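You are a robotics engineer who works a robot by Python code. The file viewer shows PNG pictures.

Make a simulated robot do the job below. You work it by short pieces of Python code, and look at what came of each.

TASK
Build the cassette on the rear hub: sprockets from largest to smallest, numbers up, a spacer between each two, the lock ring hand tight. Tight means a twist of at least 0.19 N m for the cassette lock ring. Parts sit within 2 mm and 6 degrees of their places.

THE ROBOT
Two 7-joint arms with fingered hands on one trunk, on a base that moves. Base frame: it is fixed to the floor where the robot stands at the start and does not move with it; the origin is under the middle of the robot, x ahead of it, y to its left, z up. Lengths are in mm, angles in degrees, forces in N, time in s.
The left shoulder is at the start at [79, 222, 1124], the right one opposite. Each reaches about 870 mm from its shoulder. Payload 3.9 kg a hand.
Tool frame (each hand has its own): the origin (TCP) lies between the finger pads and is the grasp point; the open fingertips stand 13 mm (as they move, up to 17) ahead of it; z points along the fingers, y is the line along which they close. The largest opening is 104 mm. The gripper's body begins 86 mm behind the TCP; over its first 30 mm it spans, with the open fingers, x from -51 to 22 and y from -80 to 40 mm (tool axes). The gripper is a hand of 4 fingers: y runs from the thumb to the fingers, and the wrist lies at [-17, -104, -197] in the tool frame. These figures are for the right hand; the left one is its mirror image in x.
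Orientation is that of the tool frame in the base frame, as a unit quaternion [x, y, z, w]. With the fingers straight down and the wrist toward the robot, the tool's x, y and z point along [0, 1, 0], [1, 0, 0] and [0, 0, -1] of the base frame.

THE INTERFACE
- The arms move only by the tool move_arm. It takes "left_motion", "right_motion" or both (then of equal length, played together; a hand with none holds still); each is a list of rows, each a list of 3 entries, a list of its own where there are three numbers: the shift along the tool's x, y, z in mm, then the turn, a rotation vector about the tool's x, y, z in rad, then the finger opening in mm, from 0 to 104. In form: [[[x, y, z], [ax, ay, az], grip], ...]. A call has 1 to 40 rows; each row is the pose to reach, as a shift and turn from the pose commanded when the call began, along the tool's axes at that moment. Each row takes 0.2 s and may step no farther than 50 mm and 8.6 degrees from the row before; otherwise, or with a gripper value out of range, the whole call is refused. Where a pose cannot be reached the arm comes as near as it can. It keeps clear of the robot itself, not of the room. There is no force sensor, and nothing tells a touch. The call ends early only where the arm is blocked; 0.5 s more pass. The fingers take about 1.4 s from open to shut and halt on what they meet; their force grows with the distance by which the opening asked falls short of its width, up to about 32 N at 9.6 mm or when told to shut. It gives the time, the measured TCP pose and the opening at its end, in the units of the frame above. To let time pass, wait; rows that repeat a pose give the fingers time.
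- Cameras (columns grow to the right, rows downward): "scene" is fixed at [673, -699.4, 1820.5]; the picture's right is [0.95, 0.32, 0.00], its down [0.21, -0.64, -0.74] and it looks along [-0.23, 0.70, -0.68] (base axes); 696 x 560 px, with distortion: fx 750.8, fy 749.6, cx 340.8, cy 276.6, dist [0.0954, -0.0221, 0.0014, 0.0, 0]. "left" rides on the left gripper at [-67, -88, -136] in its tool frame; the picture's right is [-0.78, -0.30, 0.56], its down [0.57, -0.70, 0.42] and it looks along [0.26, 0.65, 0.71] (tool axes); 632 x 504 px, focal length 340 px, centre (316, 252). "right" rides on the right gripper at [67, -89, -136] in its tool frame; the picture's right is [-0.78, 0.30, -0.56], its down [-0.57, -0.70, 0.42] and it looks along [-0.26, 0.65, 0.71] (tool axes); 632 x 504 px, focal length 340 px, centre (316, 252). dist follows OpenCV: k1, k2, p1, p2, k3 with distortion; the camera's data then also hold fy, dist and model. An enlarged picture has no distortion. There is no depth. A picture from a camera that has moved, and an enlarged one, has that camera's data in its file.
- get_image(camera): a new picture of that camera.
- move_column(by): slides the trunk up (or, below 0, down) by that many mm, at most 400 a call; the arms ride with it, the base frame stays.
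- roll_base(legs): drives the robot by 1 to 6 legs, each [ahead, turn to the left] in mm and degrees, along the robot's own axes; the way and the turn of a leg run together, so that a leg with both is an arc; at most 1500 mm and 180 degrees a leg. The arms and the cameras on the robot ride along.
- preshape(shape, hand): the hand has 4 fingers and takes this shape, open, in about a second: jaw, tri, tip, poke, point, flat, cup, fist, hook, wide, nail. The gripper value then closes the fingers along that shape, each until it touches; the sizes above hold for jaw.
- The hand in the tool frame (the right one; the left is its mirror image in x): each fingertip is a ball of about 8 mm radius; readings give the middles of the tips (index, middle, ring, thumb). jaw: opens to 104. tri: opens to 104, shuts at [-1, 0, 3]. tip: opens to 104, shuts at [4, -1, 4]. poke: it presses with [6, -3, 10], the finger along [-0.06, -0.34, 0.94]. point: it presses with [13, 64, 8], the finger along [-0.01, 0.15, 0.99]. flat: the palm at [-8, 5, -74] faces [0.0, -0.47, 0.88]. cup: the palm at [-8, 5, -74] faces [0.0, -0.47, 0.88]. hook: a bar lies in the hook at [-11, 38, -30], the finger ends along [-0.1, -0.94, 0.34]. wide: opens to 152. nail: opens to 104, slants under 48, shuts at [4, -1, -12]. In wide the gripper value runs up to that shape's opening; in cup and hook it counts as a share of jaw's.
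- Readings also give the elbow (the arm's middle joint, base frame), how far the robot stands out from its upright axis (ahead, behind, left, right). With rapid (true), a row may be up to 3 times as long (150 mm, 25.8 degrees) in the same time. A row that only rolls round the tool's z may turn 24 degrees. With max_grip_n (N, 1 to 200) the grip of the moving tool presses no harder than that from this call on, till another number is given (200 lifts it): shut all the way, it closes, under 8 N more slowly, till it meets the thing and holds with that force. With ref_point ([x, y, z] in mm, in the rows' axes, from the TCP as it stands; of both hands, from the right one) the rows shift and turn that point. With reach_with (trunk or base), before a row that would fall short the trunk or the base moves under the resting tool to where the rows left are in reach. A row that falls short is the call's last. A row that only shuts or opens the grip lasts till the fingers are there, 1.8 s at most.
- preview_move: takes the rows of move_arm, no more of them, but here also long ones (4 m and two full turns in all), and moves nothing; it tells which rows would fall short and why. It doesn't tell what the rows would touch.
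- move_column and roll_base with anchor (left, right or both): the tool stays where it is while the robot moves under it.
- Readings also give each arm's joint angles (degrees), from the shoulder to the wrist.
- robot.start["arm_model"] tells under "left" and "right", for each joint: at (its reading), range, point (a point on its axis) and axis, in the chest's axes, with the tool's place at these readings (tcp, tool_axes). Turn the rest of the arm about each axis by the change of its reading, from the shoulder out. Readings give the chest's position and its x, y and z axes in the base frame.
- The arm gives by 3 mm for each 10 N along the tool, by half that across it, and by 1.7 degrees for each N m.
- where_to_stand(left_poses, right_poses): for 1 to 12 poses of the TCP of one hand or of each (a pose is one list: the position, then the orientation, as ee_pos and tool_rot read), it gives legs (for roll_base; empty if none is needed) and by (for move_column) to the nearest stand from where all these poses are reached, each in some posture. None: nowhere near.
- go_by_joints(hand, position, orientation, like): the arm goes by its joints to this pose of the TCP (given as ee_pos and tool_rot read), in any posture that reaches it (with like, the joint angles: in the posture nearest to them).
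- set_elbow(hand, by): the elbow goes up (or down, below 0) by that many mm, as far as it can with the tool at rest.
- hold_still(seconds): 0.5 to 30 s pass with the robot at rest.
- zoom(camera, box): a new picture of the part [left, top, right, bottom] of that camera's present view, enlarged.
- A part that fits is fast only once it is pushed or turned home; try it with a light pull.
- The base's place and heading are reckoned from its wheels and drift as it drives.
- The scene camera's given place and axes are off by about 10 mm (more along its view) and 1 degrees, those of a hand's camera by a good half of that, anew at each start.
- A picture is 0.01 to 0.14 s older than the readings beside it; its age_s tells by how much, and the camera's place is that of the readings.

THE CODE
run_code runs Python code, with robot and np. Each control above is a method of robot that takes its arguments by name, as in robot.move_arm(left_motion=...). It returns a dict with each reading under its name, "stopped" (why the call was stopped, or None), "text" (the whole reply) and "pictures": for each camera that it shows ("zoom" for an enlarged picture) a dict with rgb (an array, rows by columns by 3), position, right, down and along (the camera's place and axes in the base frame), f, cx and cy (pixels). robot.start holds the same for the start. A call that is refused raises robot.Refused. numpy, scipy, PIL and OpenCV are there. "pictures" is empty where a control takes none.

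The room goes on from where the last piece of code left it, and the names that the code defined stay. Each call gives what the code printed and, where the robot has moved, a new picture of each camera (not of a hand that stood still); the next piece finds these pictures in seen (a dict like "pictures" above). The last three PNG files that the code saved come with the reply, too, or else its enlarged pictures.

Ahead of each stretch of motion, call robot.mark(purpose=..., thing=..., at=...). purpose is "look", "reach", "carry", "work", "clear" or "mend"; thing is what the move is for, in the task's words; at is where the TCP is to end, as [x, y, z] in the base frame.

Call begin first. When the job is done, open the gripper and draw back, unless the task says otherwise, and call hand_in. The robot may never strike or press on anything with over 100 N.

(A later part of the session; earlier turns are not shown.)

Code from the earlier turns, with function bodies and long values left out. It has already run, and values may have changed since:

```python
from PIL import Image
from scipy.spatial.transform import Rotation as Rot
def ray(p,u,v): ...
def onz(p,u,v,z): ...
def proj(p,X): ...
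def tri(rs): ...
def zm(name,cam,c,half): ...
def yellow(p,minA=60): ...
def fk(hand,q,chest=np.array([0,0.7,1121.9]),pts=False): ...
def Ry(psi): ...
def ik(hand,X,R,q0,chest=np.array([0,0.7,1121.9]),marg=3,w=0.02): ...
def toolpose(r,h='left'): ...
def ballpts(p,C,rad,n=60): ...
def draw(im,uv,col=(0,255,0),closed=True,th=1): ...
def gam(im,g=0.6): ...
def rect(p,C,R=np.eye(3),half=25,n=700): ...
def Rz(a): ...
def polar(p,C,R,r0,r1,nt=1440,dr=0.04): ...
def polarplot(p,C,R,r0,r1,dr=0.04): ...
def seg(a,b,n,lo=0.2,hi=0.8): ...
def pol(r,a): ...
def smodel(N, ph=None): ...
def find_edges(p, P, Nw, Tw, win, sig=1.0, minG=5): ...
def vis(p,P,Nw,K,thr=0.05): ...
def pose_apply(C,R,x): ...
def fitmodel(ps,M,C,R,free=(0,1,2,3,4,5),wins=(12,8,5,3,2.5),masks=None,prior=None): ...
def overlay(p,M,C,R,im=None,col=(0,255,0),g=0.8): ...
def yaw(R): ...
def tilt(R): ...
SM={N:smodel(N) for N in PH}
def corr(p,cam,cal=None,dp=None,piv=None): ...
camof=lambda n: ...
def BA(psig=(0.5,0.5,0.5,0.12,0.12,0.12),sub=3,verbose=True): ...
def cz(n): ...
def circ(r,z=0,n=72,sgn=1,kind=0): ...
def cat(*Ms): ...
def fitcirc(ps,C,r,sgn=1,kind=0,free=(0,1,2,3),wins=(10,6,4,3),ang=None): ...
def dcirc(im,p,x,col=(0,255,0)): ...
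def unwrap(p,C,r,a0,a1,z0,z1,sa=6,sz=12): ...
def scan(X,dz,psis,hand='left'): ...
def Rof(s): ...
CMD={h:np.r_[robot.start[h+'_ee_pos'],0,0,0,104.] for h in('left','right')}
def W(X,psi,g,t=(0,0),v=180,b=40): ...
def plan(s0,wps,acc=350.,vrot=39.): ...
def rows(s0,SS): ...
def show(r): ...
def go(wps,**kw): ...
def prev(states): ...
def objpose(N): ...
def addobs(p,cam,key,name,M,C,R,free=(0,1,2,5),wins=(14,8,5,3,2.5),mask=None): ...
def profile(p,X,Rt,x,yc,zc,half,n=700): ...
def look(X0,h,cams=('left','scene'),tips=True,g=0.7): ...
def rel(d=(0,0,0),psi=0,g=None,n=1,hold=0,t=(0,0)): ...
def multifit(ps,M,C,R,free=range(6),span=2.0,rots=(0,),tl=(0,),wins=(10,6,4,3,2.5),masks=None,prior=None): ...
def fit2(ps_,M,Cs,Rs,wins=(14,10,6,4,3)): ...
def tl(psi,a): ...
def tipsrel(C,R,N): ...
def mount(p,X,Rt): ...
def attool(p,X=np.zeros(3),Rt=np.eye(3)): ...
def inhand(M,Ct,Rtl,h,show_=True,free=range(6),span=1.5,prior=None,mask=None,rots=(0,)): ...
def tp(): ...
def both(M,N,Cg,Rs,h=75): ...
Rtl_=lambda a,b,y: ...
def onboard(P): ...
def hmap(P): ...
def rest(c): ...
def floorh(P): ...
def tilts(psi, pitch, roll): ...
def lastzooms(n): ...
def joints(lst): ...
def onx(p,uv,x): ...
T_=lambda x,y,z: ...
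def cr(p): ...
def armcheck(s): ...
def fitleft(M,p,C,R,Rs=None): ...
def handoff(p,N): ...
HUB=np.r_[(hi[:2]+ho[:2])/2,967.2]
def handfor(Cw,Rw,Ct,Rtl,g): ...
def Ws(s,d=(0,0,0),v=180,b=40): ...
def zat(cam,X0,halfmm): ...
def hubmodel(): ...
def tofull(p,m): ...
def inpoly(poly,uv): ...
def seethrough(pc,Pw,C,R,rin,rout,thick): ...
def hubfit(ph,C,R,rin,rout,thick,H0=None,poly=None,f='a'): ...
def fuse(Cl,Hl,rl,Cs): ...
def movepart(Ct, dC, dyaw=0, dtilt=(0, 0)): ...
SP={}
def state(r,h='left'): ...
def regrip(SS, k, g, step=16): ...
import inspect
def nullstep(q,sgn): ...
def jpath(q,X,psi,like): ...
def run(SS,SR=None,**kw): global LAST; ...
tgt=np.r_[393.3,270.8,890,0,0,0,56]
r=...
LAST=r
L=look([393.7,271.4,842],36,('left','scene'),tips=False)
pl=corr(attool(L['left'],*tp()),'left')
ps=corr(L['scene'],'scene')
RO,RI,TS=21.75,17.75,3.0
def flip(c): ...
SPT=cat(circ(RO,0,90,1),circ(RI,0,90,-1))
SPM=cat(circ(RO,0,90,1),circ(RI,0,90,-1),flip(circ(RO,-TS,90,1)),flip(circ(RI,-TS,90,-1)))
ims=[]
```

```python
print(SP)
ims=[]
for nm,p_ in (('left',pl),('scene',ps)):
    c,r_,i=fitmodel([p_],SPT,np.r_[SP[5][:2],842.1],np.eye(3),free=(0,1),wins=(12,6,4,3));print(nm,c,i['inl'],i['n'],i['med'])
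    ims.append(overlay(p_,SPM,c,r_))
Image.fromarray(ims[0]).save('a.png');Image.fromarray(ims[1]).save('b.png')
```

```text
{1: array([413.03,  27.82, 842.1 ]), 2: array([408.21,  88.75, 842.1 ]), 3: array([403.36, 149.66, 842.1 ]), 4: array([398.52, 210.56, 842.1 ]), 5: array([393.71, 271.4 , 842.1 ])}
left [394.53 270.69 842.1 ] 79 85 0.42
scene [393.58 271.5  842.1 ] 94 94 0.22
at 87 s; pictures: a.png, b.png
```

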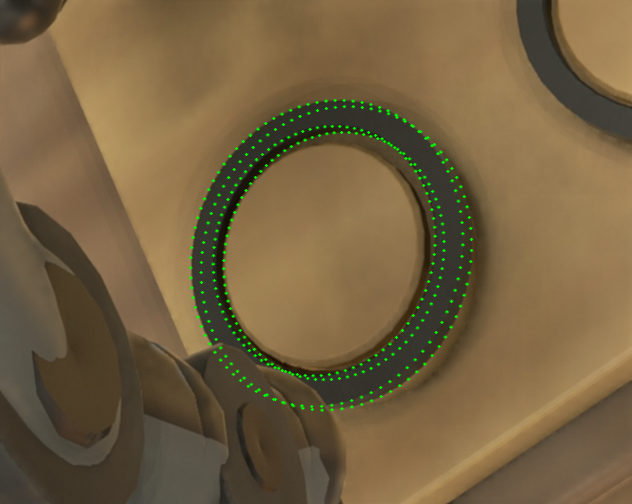

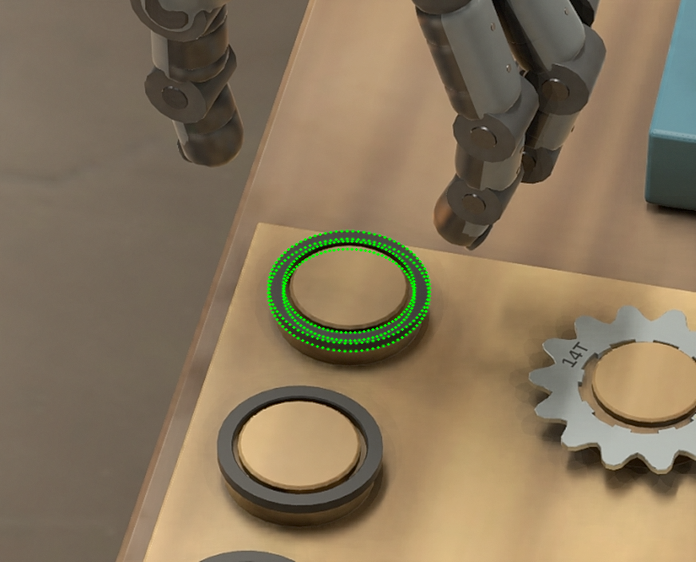

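```python
SS=plan(CMD['left'],[W([393.7,270.5,843.4],0,56,v=120)])
SS=np.r_[SS,[SS[-1]],[np.r_[SS[-1][:6],31]]*2]
r=run(SS,max_grip_n=5)
L=look([393.7,271.4,842],40,('left','scene'))
```

```text
t 89.7 stopped None | state [394.7  269.7  842.3   -0.16  -0.    -0.16  36.  ] err [ 1.   -0.8  -1.1  -0.16 -0.   -0.16  5.  ] chest 1313.1
  tips [[-9.2, 25.7, 4.3], [11.1, 26.4, 3.6], [30.9, 19.1, -0.3], [-0.6, -29.0, 3.5]] q [-28.8, 27.1, -17.7, 122.6, 0.9, -51.9, 25.4] elbow [-53.9, 339.8, 1075.2]
at 90 s; pictures: scene, left, a.png, b.png
```

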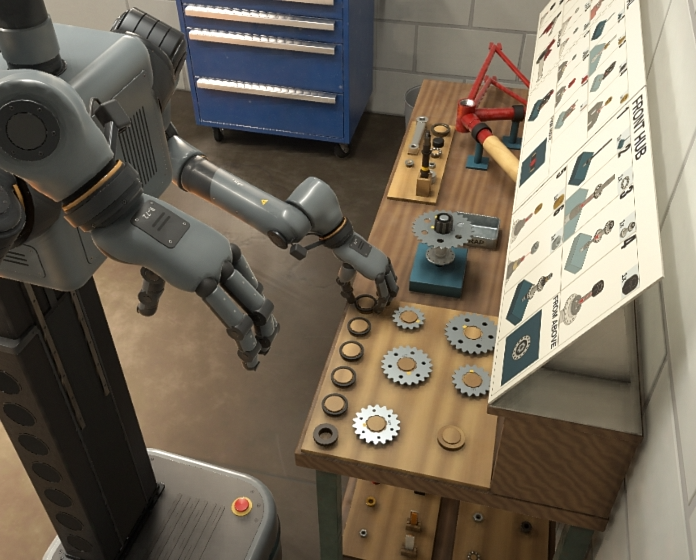

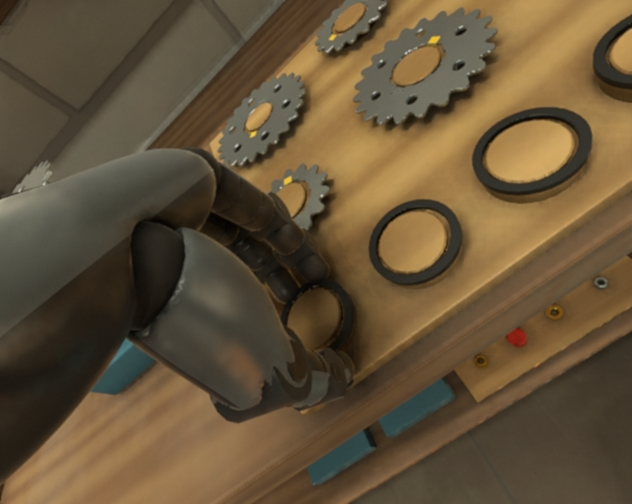

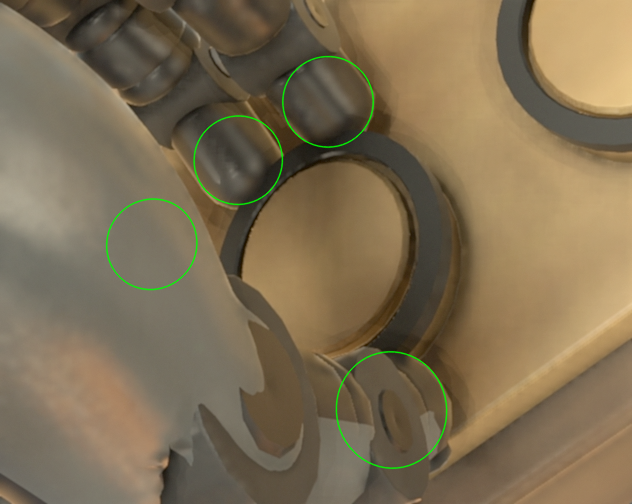

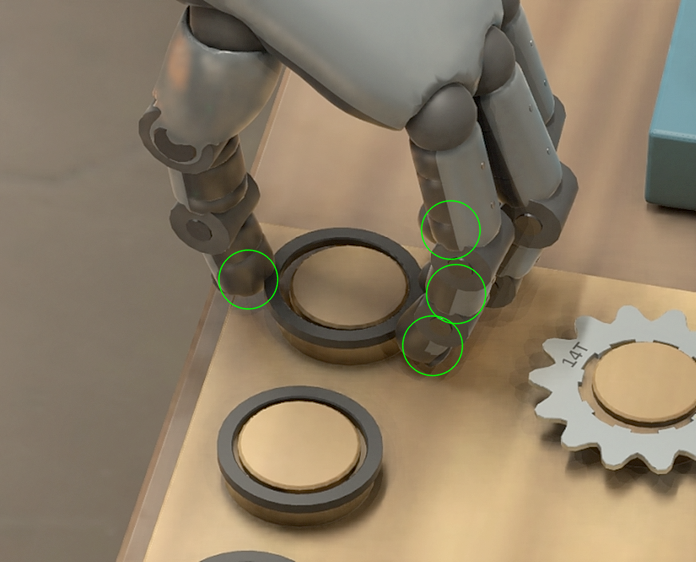

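```python
def ringfit(L,Cg,M=None,tl=(0,6,-6),cams=('left','scene'),joint=True,save=True,R=None):
    M=SPM if M is None else M
    X,Rt=tp();P={}
    if 'left' in cams: P['left']=corr(attool(L['left'],X,Rt),'left')
    if 'scene' in cams: P['scene']=corr(L['scene'],'scene')
    out={}
    sets=[[k] for k in P]+([list(P)] if joint and len(P)>1 else [])
    Rs=[Rtl_(a,0,0) for a in tl]+[Rtl_(0,a,0) for a in tl if a]
    for ks in sets:
        best=None
        for r0 in Rs:
            for dz in (0,1.5):
                c,r_,i=fitmodel([P[k] for k in ks],M,np.array(Cg,float)+[0,0,dz],r0,free=(0,1,2,3,4),wins=(14,9,6,4,3))
                if best is None or i['inl']>best[2]['inl']: best=(c,r_,i)
        c,r_,i=best;out['+'.join(ks)]=(c,r_);print('+'.join(ks),c,'tilt',tilt(r_),i['inl'],i['n'],i['med'],'in tool',Rt.T@(c-X))
    print('  depth/r',[(round(float(q[2]),1),round(float(np.hypot(*q[:2])),1)) for q in [r_.T@(X+Rt@t-c) for t in LAST['left_fingertips']]])
    if save:
        for k,f in zip(P,'ab'): Image.fromarray(overlay(P[k],M,c,r_,g=0.7)).save(f+'.png')
    return out
o=ringfit(L,SP[5])
```

```text
left [393.1  271.39 842.36] tilt [-1.25  0.1 ] 63 100 1.05 in tool [ 0.89 -0.61  1.04]
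scene [352.66 413.34 700.46] tilt [ 0.57 -4.88] 143 163 0.43 in tool [142.72 -41.85 142.83]
left+scene [391.85 270.8  844.04] tilt [-1.29  1.07] 187 250 0.75 in tool [ 0.3  -1.85 -0.64]
  depth/r [(-5.7, 29.0), (-4.6, 30.2), (-0.2, 37.1), (-3.6, 27.2)]
at 90 s; pictures: a.png, b.png
```

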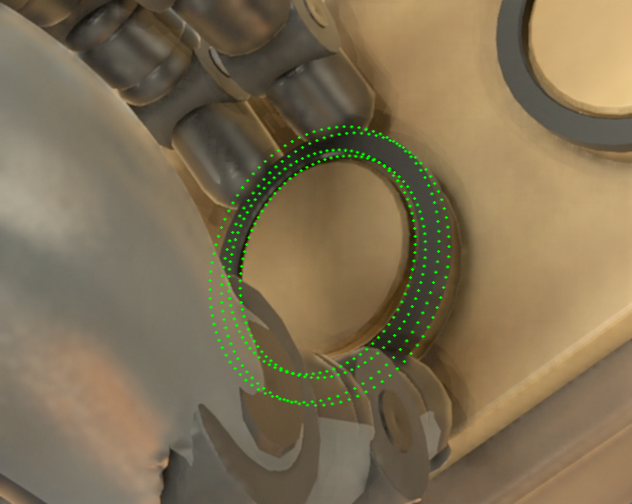

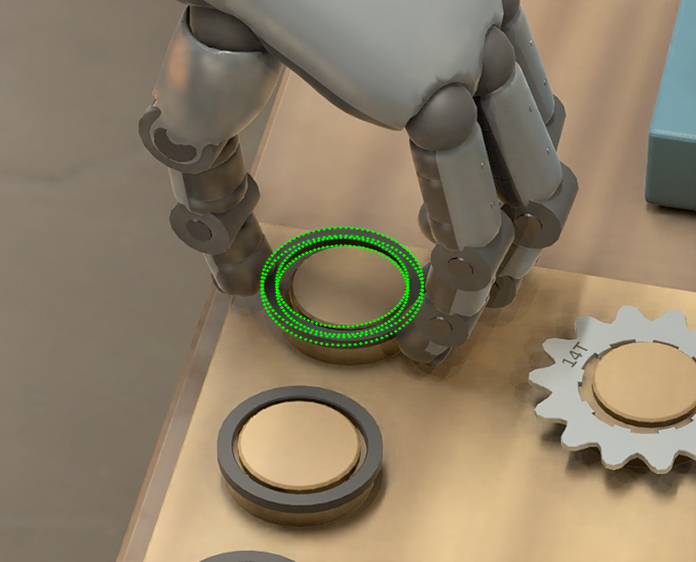

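```python
robot.mark(purpose='carry',thing='first spacer',at=[502,409,952])
r=run(rel((0,0,10),n=2))
L=look([393.7,271.4,853],36,('left','scene'),tips=False)
o=ringfit(L,[392.5,271,853])
```

```text
t 90.4 stopped None | state [394.4  270.2  853.3   -0.16  -0.08  -0.08  35.5 ] err [ 0.7  -0.3  -0.1  -0.16 -0.08 -0.08  4.5 ] chest 1313.1
  tips [[-9.2, 25.7, 4.3], [11.1, 26.4, 3.6], [30.9, 19.1, -0.3], [-0.6, -29.0, 3.5]] q [-29.0, 27.6, -17.3, 124.4, 1.4, -53.3, 25.4] elbow [-56.1, 343.8, 1078.5]
left [393.89 271.7  850.08] tilt [ 0.54 -0.6 ] 98 110 0.38 in tool [1.21 0.19 3.31]
scene [391.26 274.76 848.72] tilt [ 1.66 -0.59] 174 179 0.13 in tool [ 4.26 -2.46  4.68]
left+scene [392.31 270.91 852.49] tilt [ 1.57 -0.34] 265 289 0.37 in tool [ 0.41 -1.4   0.9 ]
  depth/r [(-2.5, 28.8), (-2.0, 29.8), (1.6, 36.7), (-3.4, 27.5)]
at 90 s; pictures: scene, left, a.png, b.png
```

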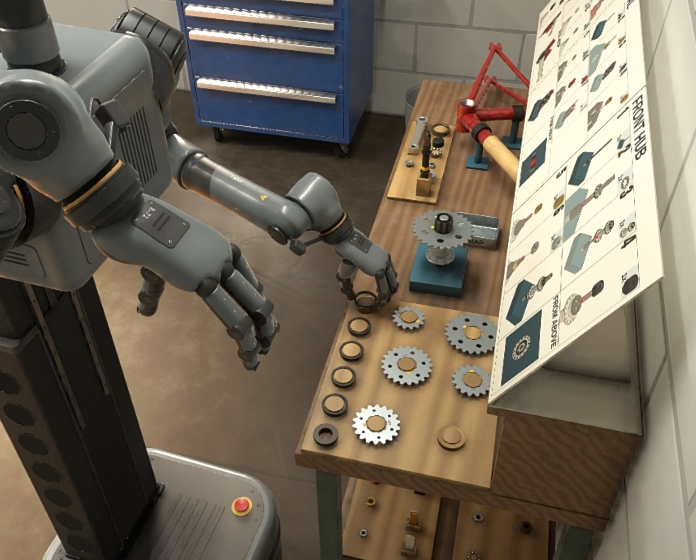

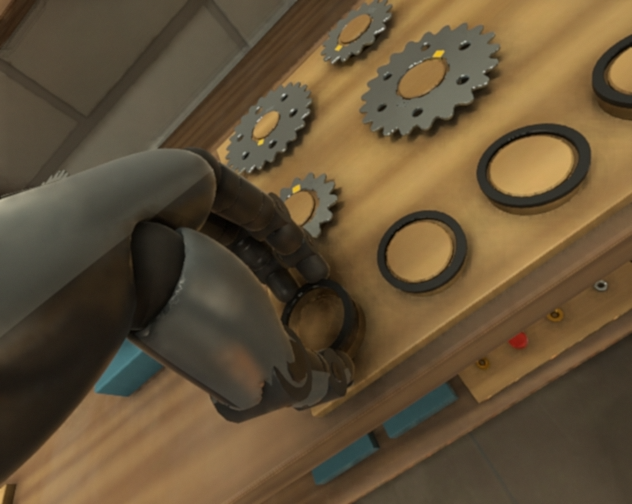

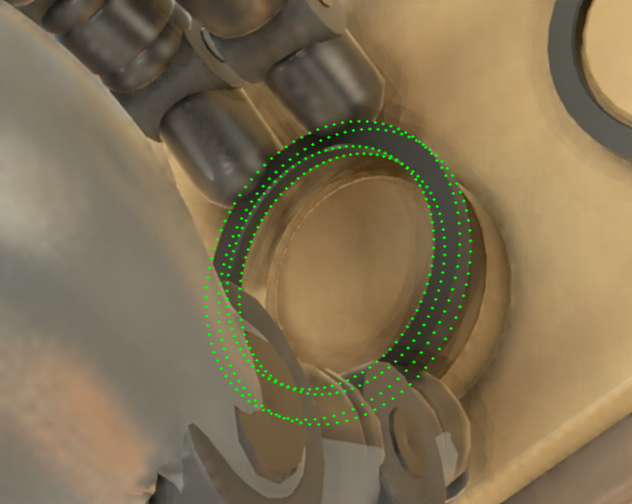

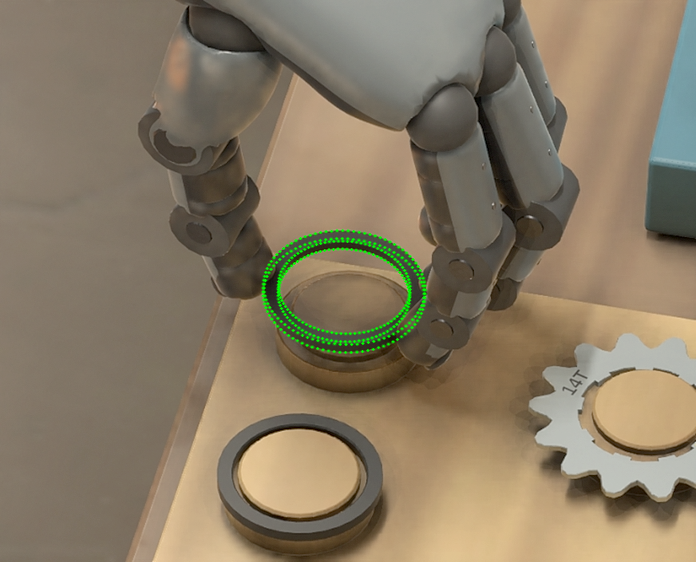

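```python
LAST=robot.hold_still(seconds=1.5);show(LAST)
L=look([393.7,271.4,853],36,('left','scene'),tips=False)
o=ringfit(L,[392.5,271,852],tl=(0,))
```

```text
t 91.9 stopped None | state [394.5  270.4  853.1   -0.16  -0.    -0.16  35.5 ] err [ 0.8  -0.1  -0.3  -0.16 -0.   -0.16  4.5 ] chest 1313.1
  tips [[-9.2, 25.7, 4.3], [11.1, 26.4, 3.6], [30.9, 19.1, -0.3], [-0.6, -29.0, 3.5]] q [-28.9, 27.6, -17.3, 124.3, 1.4, -53.4, 25.4] elbow [-50.8, 342.9, 1076.1]
left [392.41 270.93 852.22] tilt [1.11 0.1 ] 99 114 0.32 in tool [ 0.43 -1.29  1.17]
scene [391.46 274.08 849.57] tilt [ 1.7  -0.55] 172 178 0.12 in tool [ 3.58 -2.26  3.82]
left+scene [392.25 270.88 852.63] tilt [ 1.58 -0.47] 265 291 0.45 in tool [ 0.38 -1.45  0.76]
  depth/r [(-2.6, 28.9), (-2.1, 29.9), (1.4, 36.8), (-3.6, 27.5)]
at 92 s; pictures: scene, a.png, b.png
```

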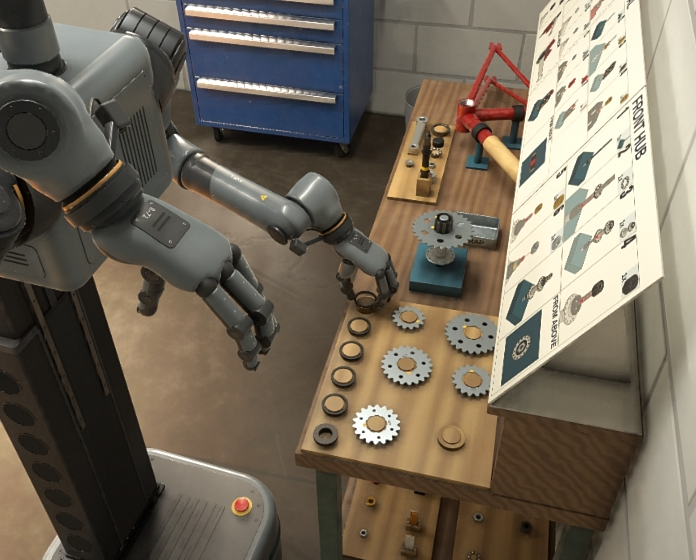

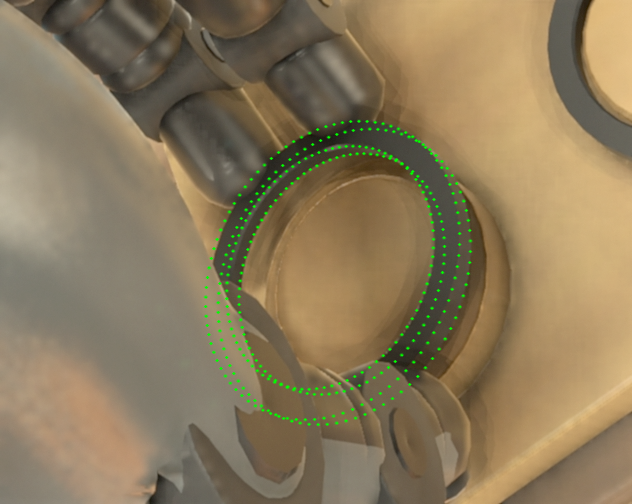

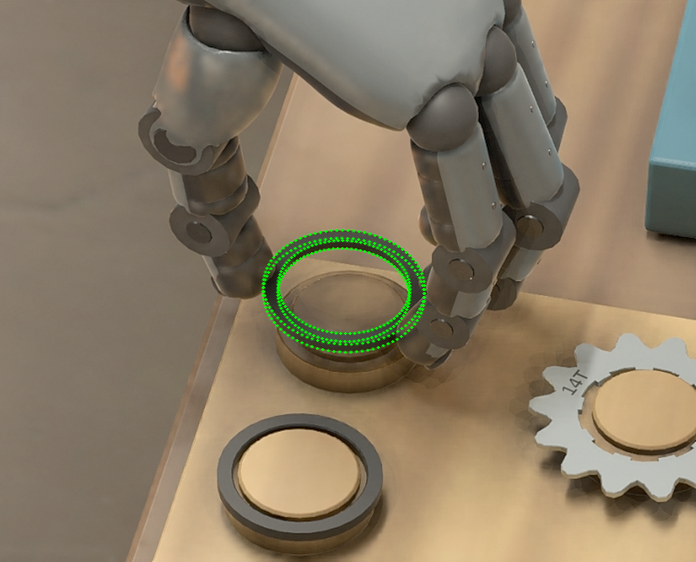

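```python
C,R=o['left+scene'];X,Rt=tp();Ct=Rt.T@(C-X);Rtl=Rt.T@R
sh=handfor(HUB+[0,0,7.5],np.eye(3),Ct,Rtl,31);print(sh)
SS=plan(CMD['left'],[W([398,277,940],0,31,v=200,b=60),W([445,340,998],0,31,t=sh[4:6],v=200,b=50),Ws(sh,(0,0,20),v=160,b=15),Ws(sh,v=60)])
print(SS[:,:3].round(0))
r=run(SS)
L=look(HUB+[0,0,4],36,('left','scene'),tips=False)
o=ringfit(L,HUB+[0,0,7.5],tl=(0,))
```

```text
[503.38 408.5  975.51  -0.16  -0.47  -1.74  31.  ]
[[394. 271. 860.]
 [395. 272. 878.]
 [398. 276. 908.]
 [406. 288. 942.]
 [421. 308. 969.]
 [440. 333. 987.]
 [460. 357. 995.]
 [479. 380. 997.]
 [497. 401. 995.]
 [503. 408. 982.]
 [503. 408. 976.]]
t 94.6 stopped None | state [503.6  408.9  975.1   -0.16  -0.65  -1.78  35.5 ] err [ 0.22  0.4  -0.41  0.   -0.18 -0.04  4.5 ] chest 1313.1
  tips [[-9.2, 25.7, 4.3], [11.1, 26.4, 3.6], [30.9, 19.1, -0.3], [-0.6, -29.0, 3.5]] q [-10.1, 41.6, 5.1, 117.7, 36.0, -66.1, 12.8] elbow [49.2, 418.2, 1097.6]
left [502.99 409.29 973.27] tilt [-0.28  0.12] 107 115 0.35 in tool [ 0.81 -0.46  2.22]
scene [501.58 413.54 972.31] tilt [-0.02 -0.02] 141 153 0.15 in tool [ 5.07 -1.91  3.09]
left+scene [502.04 408.86 975.14] tilt [-0.2  -2.08] 169 224 0.51 in tool [ 0.36 -1.35  0.33]
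  depth/r [(-2.8, 28.8), (-3.0, 29.8), (-0.3, 36.8), (-3.9, 27.6)]
at 95 s; pictures: scene, left, a.png, b.png
```

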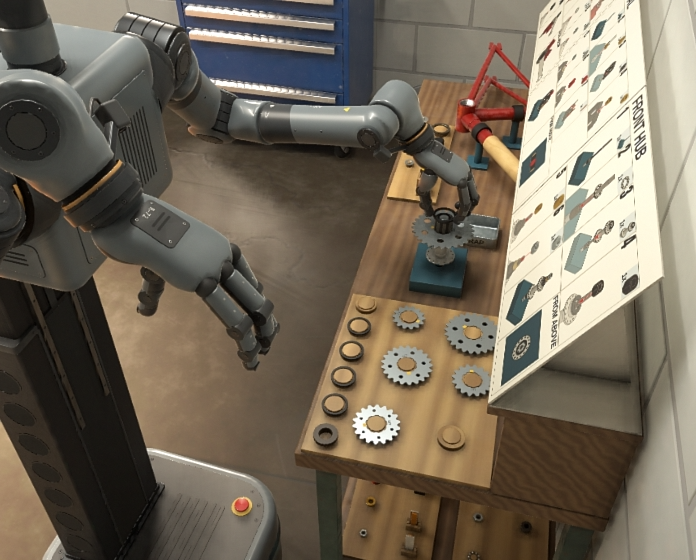

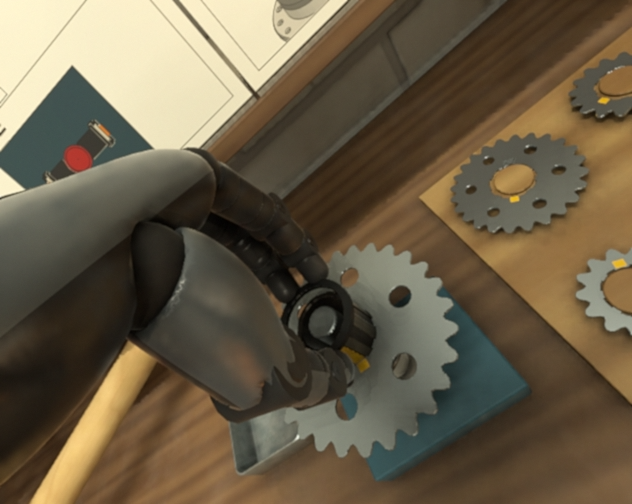

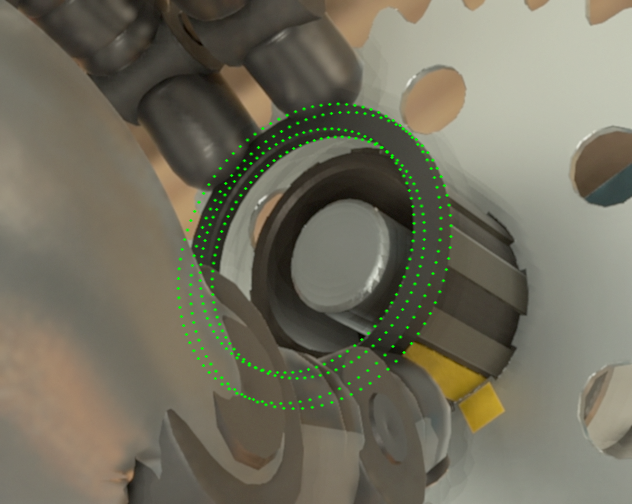

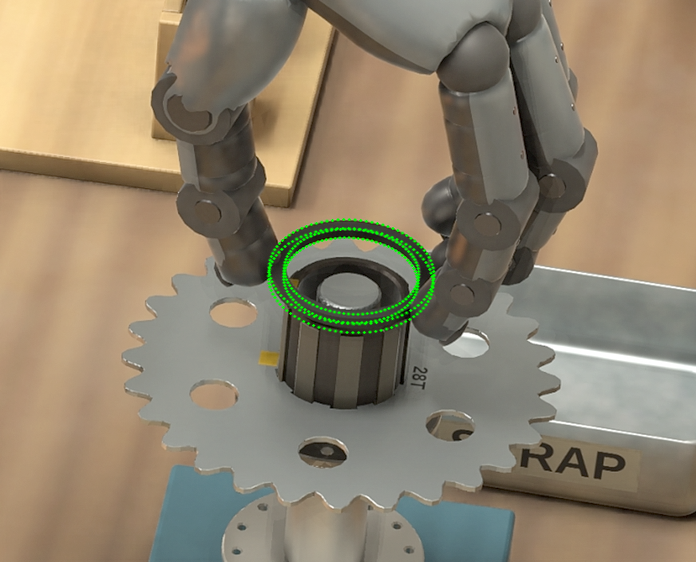

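```python
THUMB_S=np.array([[0,200],[150,215],[215,232],[262,277],[286,318],[300,338],[340,345],[362,370],[345,410],[230,430],[0,504]],float)
Cl,Rl=o['left'];Cs,Rs_=o['scene']
Hl,rl=hubfit(L['left'],Cl,Rl,RI,RO,TS,poly=THUMB_S)
D=fuse(Cl,Hl,rl,Cs)
```

```text
hub seen [501.95 407.2  967.2 ] 70 70 0.16
offset: left only [1.04 2.09 6.07] fused [0.1  1.45 7.53] [0.12 1.48 7.56]
at 95 s; pictures: a.png
```

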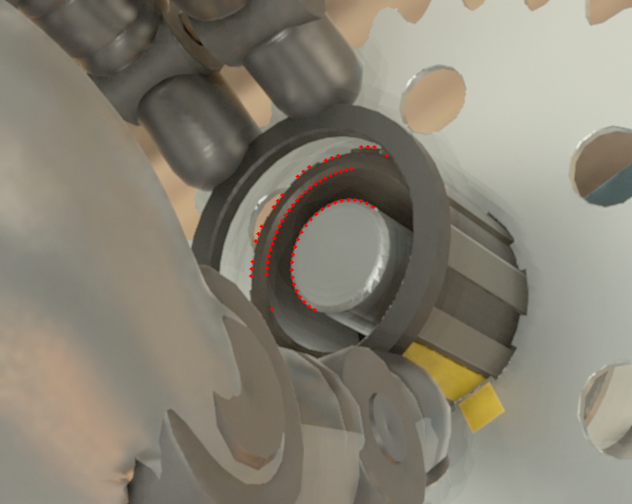

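```python
s1=movepart(Ct,[-D[0],-D[1],-1.0]);s2=s1.copy();s2[2]-=9;s3=s1.copy();s3[2]-=19.0
SS=plan(CMD['left'],[Ws(s1,v=10,b=0.3),Ws(s2,v=16,b=2),Ws(s3,v=30)]);print(SS[:,:3])
r=run(SS)
L=look(HUB+[0,0,-12],36,('left','scene'),tips=False)
o=ringfit(L,HUB+[0,0,-12.5],tl=(0,),joint=False,save=False)
```

```text
[[503.27 407.07 974.43]
 [503.27 407.04 971.53]
 [503.27 407.04 968.6 ]
 [503.27 407.04 965.24]
 [503.27 407.04 959.96]
 [503.27 407.04 955.51]]
t 96.0 stopped None | state [503.2  407.5  954.9    0.    -0.49  -1.78  35.6 ] err [-0.07  0.46 -0.61  0.16 -0.01 -0.04  4.6 ] chest 1313.1
  tips [[-9.2, 25.7, 4.3], [11.1, 26.4, 3.6], [30.9, 19.1, -0.3], [0.7, -28.0, 4.0]] q [-10.7, 40.4, 3.5, 116.1, 34.3, -63.7, 12.4] elbow [43.9, 410.6, 1091.8]
left [501.19 407.04 957.57] tilt [-1.57 -7.4 ] 67 81 0.7 in tool [-0.02 -2.01 -2.12]
scene [500.71 414.71 950.46] tilt [-0.18 -1.17] 88 107 0.3 in tool [ 7.72 -2.72  4.9 ]
  depth/r [(1.9, 33.0), (2.0, 29.3), (5.1, 31.8), (0.4, 26.3)]
at 96 s; pictures: scene, left, a.png, b.png
```

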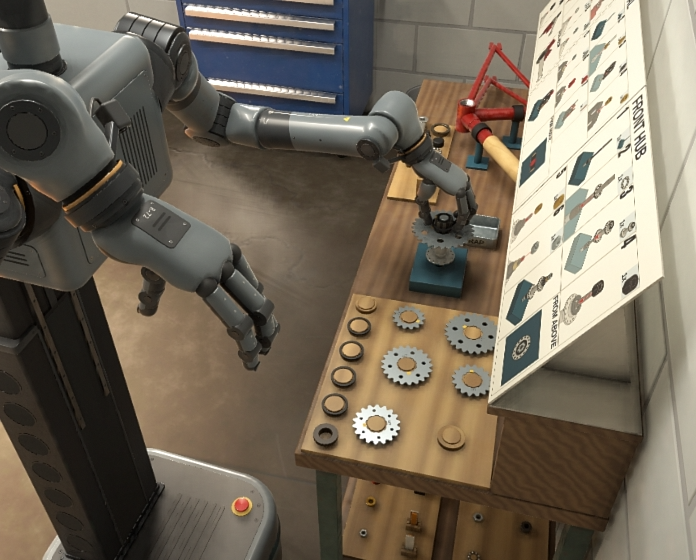

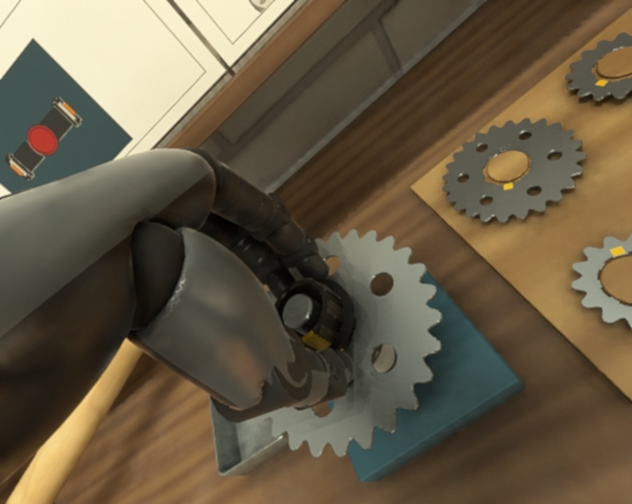

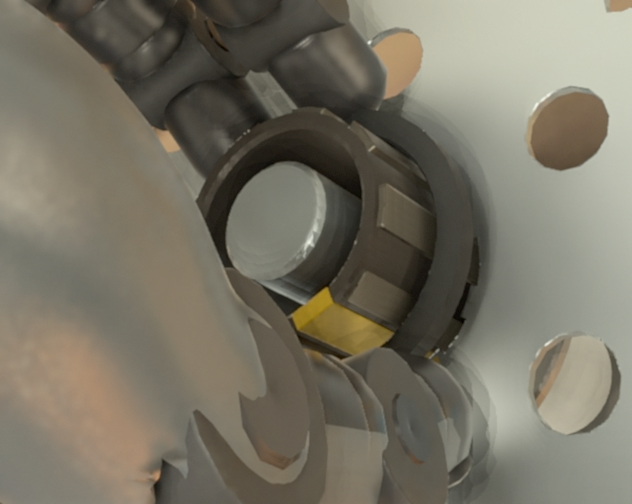

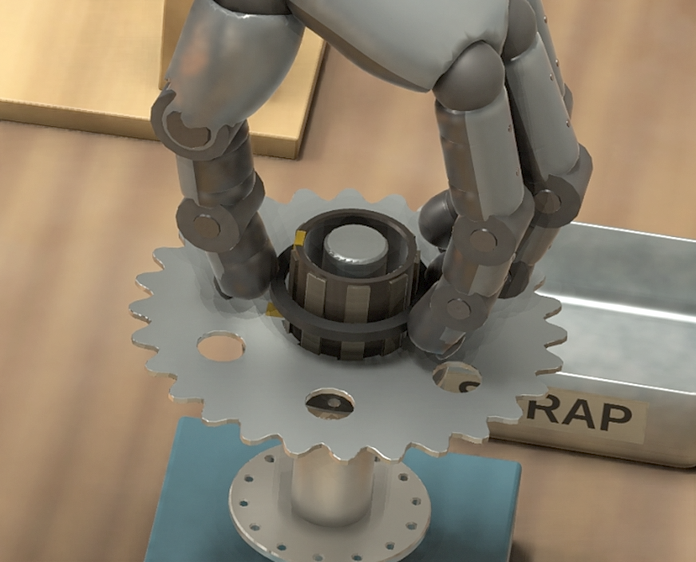

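```python
robot.mark(purpose='clear',thing='first spacer',at=[503,407,990])
SS=np.r_[rel((0,0,0.5),g=52)]
SS=np.r_[SS,plan(SS[-1],[Ws(SS[-1],(0,0,35),v=120)])]
r=run(SS)
L=look(HUB+[0,0,-18],36,('left','scene'),tips=False)
ps=corr(L['scene'],'scene')
c,r_,i=fitmodel([ps],SPM,np.r_[HUB[:2],945.3],np.eye(3),free=(0,2,3,4),wins=(10,6,4,3),masks=[lambda P0,m:P0[:,1]<8]);print(c,tilt(r_),i['inl'],i['n'])
Image.fromarray(overlay(ps,SPM,np.r_[HUB[:2],945.3],np.eye(3))).save('c.png')
```

```text
t 98.2 stopped None | state [502.7  406.4  990.7   -0.16  -0.65  -1.78  52.4 ] err [-0.57 -0.64 -0.31  0.   -0.18 -0.04  0.4 ] chest 1313.1
  tips [[-10.2, 32.1, 3.8], [10.6, 33.8, 4.1], [31.9, 33.9, 0.0], [0.4, -34.8, 2.7]] q [-9.8, 42.4, 6.1, 119.5, 36.8, -68.2, 13.7] elbow [52.1, 416.9, 1099.5]
[502.61 408.88 945.57] [ 0.01 -0.24] 105 117
at 98 s; pictures: scene, left, a.png, b.png, c.png
```

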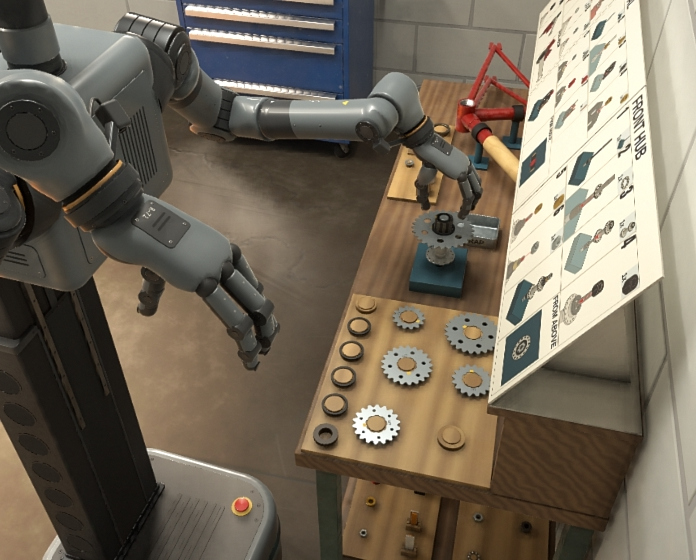

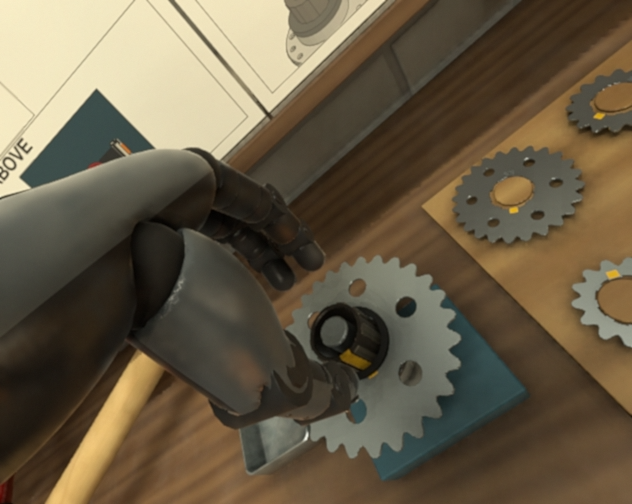

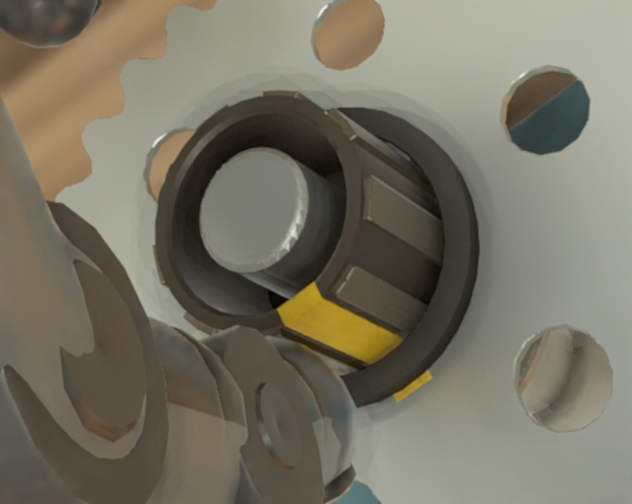

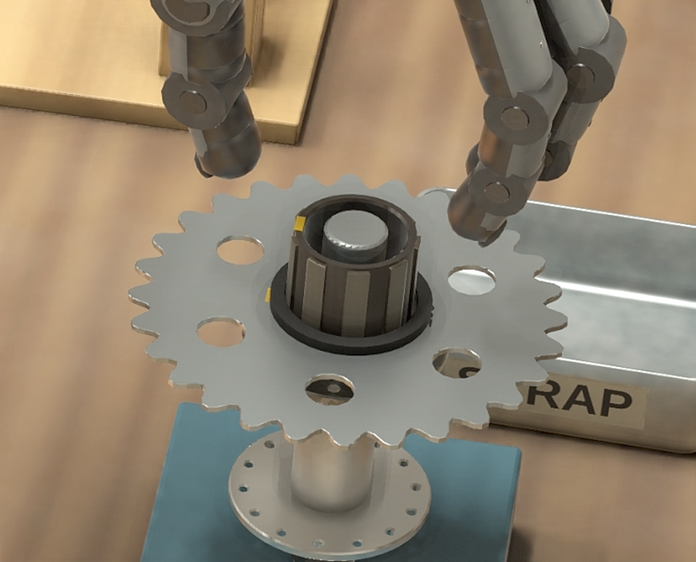

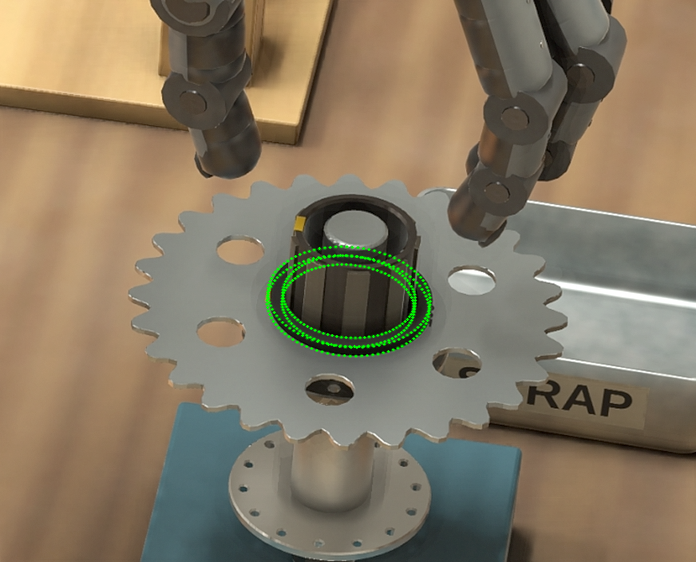

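```python
def grasp(Cw,psi,roll,cx,tips,ztip=838.45,use=(1,2,3),pitch=None,g=100,cy=0.):
    # hand state: the used tips' lowest finger and the thumb at ztip, part centre cx along the hand's x from the thumb
    tips=np.array(tips,float)
    def st(p): return np.r_[0,0,0,psi,tilts(psi,p,roll),g]
    if pitch is None:
        ps_=np.linspace(-8,8,321);e=[(lambda T:abs(T[3,2]-min(T[k,2] for k in use if k<3)))(tips@Rof(st(p)).T) for p in ps_];pitch=ps_[int(np.argmin(e))]
    s=st(pitch);T=tips@Rof(s).T;ex_=np.r_[pol(1,psi+90),0];ey_=np.r_[pol(1,psi),0]
    c=ex_*(T[3]@ex_+cx)+ey_*cy
    s[:2]=np.array(Cw[:2])-c[:2];s[2]=ztip-min(T[k,2] for k in use)
    P=s[:3]+T;print('pitch',round(pitch,2),'tips z',P[:,2].round(2),'r',np.hypot(*(P[:,:2]-Cw[:2]).T).round(1));return s
c24,r24=objpose(24);print(c24,yaw(r24))
g24=grasp(c24,-15,10,13.5,[(-12,51,4),(11,55,4),(34,51.5,0),(0,-54,2.8)],g=106);print(g24)
hv=g24.copy();hv[2]+=24;armcheck(hv)
robot.mark(purpose='reach',thing='24T sprocket',at=g24[:3].round(1).tolist())
SS=plan(CMD['left'],[W([508,345,990],-4,52,v=220,b=40),W([535,272,930],-10,52,t=hv[4:6]*0.6,v=220,b=40),W([556,250,880],-15,52,t=hv[4:6],v=180,b=25),dict(s=np.r_[hv[:6],52],v=120,b=0)])
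SS=regrip(SS,2,106);print(SS.round(0))
r=run(SS)
L=look(c24,75,('left','scene'))
off=handoff(L['left'],24)
```

```text
[598.26 256.76 841.03] 149.46169219892667
pitch 1.7 tips z [842.48 838.61 838.45 838.48] r [57.  55.2 55.6 55.6]
[594.93 244.32 842.83 -15.   -10.1    0.95 106.  ]
wrist [ 502.  322. 1055.] gap 124 flange [ 521.  312. 1029.] gap 106 cam [ 494.  227. 1010.]
[[504. 401. 991.  -1.  -0.  -2.  52.]
 [505. 383. 991.  -2.  -0.  -1.  52.]
 [509. 354. 986.  -4.  -1.  -0.  66.]
 [517. 320. 969.  -6.  -2.   0.  79.]
 [528. 291. 945.  -9.  -5.   0.  92.]
 [540. 268. 918. -11.  -7.   1. 106.]
 [553. 255. 891. -14.  -9.   1. 106.]
 [572. 248. 875. -15. -10.   1. 106.]
 [589. 245. 869. -15. -10.   1. 106.]
 [595. 244. 867. -15. -10.   1. 106.]]
t 100.5 stopped None | state [594.9  244.   865.7  -14.93 -10.09   1.08 106.3 ] err [-0.03 -0.32 -1.13  0.07  0.01  0.13  0.3 ] chest 1313.1
  tips [[-12.2, 59.5, 1.7], [11.1, 60.8, 3.6], [35.6, 61.6, -0.3], [0.1, -60.3, 1.4]] q [10.7, 30.8, -17.4, 92.2, 39.1, -53.6, 5.5] elbow [156.5, 360.2, 1070.5]
seen [598.35 256.81 840.96] 149.57623765332778 [-0.09  0.07] 108 111 hand offset [-0.09 -0.05  0.07]
at 101 s; pictures: scene, left, a.png, b.png
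```

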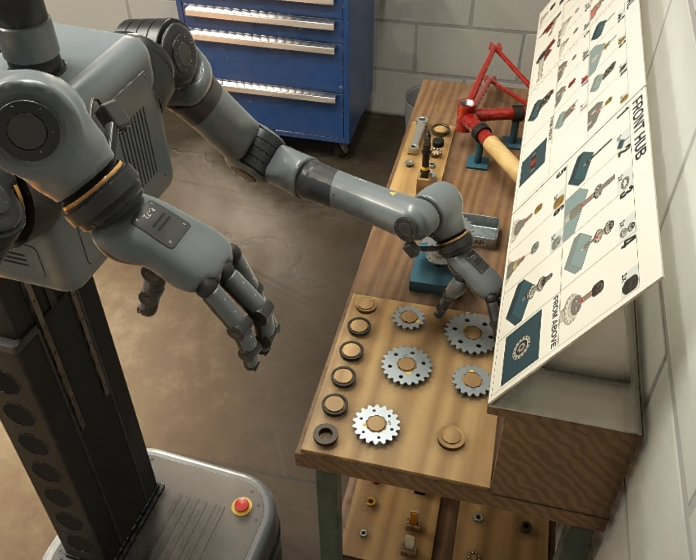

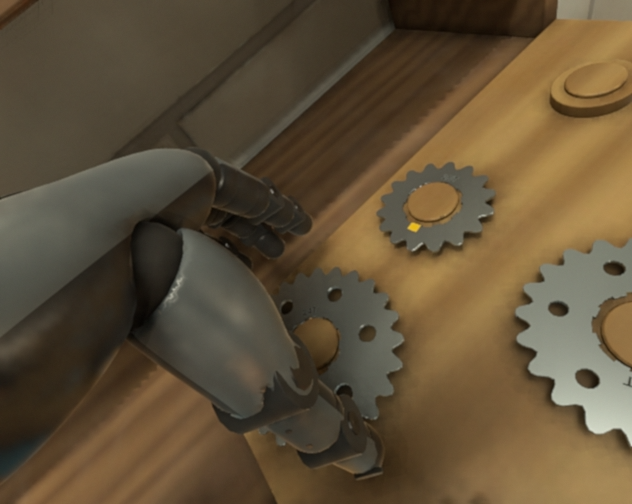

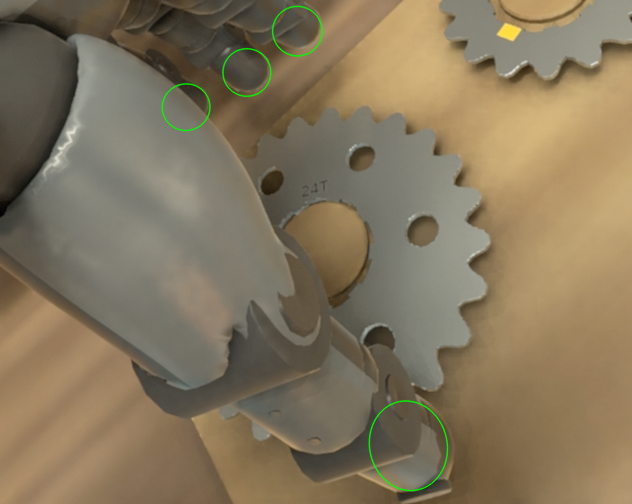

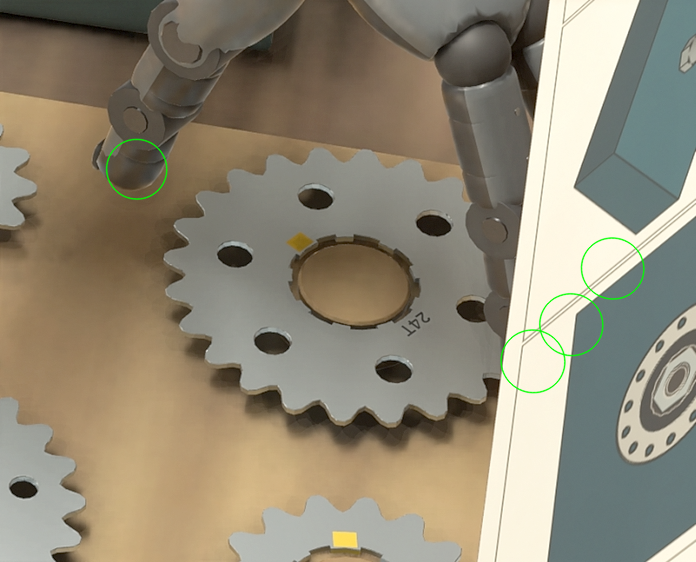

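```python
SS=plan(CMD['left'],[Ws(g24,v=100)]);SS=np.r_[SS,[SS[-1]],[np.r_[SS[-1][:6],88]]*2]
r=run(SS,max_grip_n=8)
L=look(c24,75,('left','scene'))
C,R=fitleft(SM[24],L['left'],c24,r24)
print('scene',end=' ');Cs,Rs_=fit2([corr(L['scene'],'scene')],SM[24],[c24],[r24])
```

```text
t 102.7 stopped None | state [594.9  242.8  842.1  -14.93 -10.02   0.98  91.1 ] err [-0.03 -1.52 -0.73  0.07  0.08  0.04  3.1 ] chest 1313.1
  tips [[-11.1, 50.0, 5.1], [10.5, 56.3, 4.0], [34.1, 52.5, -0.1], [-1.0, -52.9, 2.9]] q [10.8, 29.6, -18.4, 88.4, 38.9, -50.4, 4.0] elbow [156.0, 356.4, 1067.2]
[598.91 257.5  840.66] 148.88 [ 0.12 -0.17] 83 96 0.31
in tool [13.92  0.43 -0.22] rel tilt [-10.01   1.78]
  depth/r [(0.7, 55.8), (-1.8, 56.1), (-2.0, 55.8), (-2.1, 55.4)]
scene [598.89 257.83 840.21] 148.71 [ 0.03 -0.05] 145 151 0.2
at 103 s; pictures: scene, left, a.png, b.png
```

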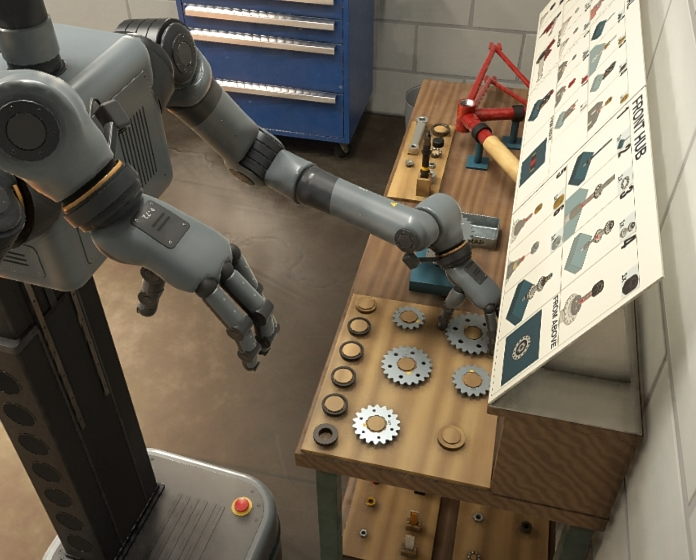

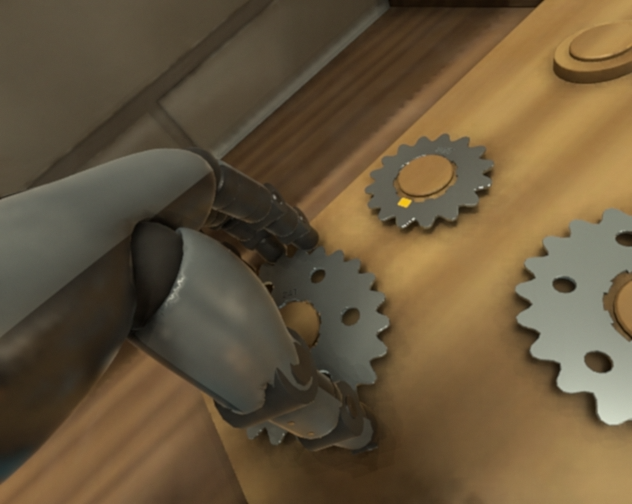

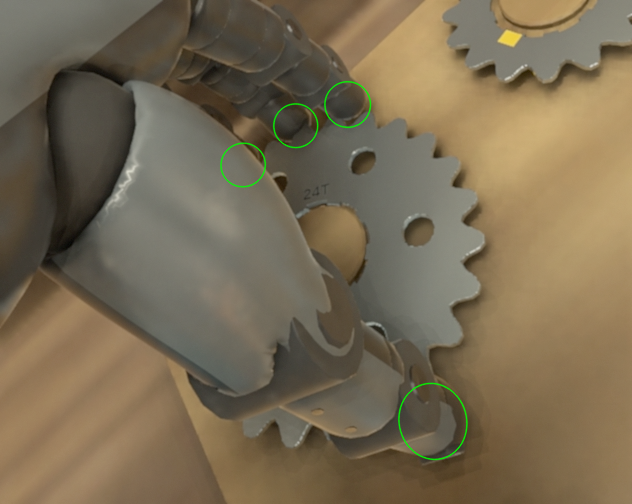

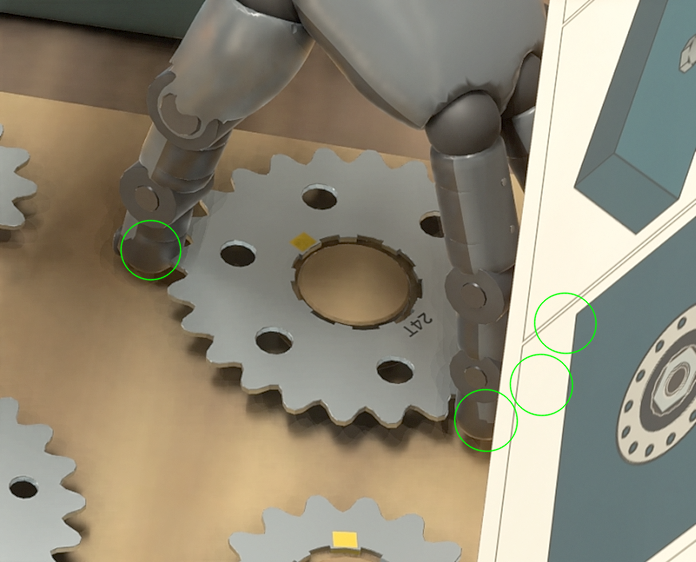

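```python
robot.mark(purpose='carry',thing='24T sprocket',at=[502,396,954])
r=run(rel((0,0,4),n=2,hold=1))
L=look(c24,75,('left','scene'))
C,R=fitleft(SM[24],L['left'],c24+[0,0,3],r24,[r24,Rtl_(0,-3,149),Rtl_(3,0,149),Rtl_(-3,0,149)])
print('scene',end=' ');Cs,Rs_=fit2([corr(L['scene'],'scene')],SM[24],[C],[R])
```

```text
t 103.8 stopped None | state [595.9  244.3  849.   -14.93 -10.11   0.91  88.  ] err [ 0.97 -0.02  2.17  0.07 -0.01 -0.03  0.  ] chest 1313.1
  tips [[-10.6, 47.6, 5.0], [11.0, 53.5, 3.6], [34.4, 51.5, -0.6], [-0.3, -46.0, 4.1]] q [10.7, 29.9, -18.1, 89.3, 39.0, -51.1, 4.3] elbow [157.0, 354.8, 1065.4]
[595.37 257.09 840.93] 150.08 [-5.99 -0.43] 108 124 0.25
in tool [13.27 -3.    3.56] rel tilt [-11.83  -3.98]
  depth/r [(0.0, 56.0), (-3.5, 56.4), (-4.1, 58.5), (5.3, 44.8)]
scene [596.02 255.99 844.64] 149.94 [-6.48 -1.16] 137 141 0.17
at 104 s; pictures: scene, left, a.png, b.png
```

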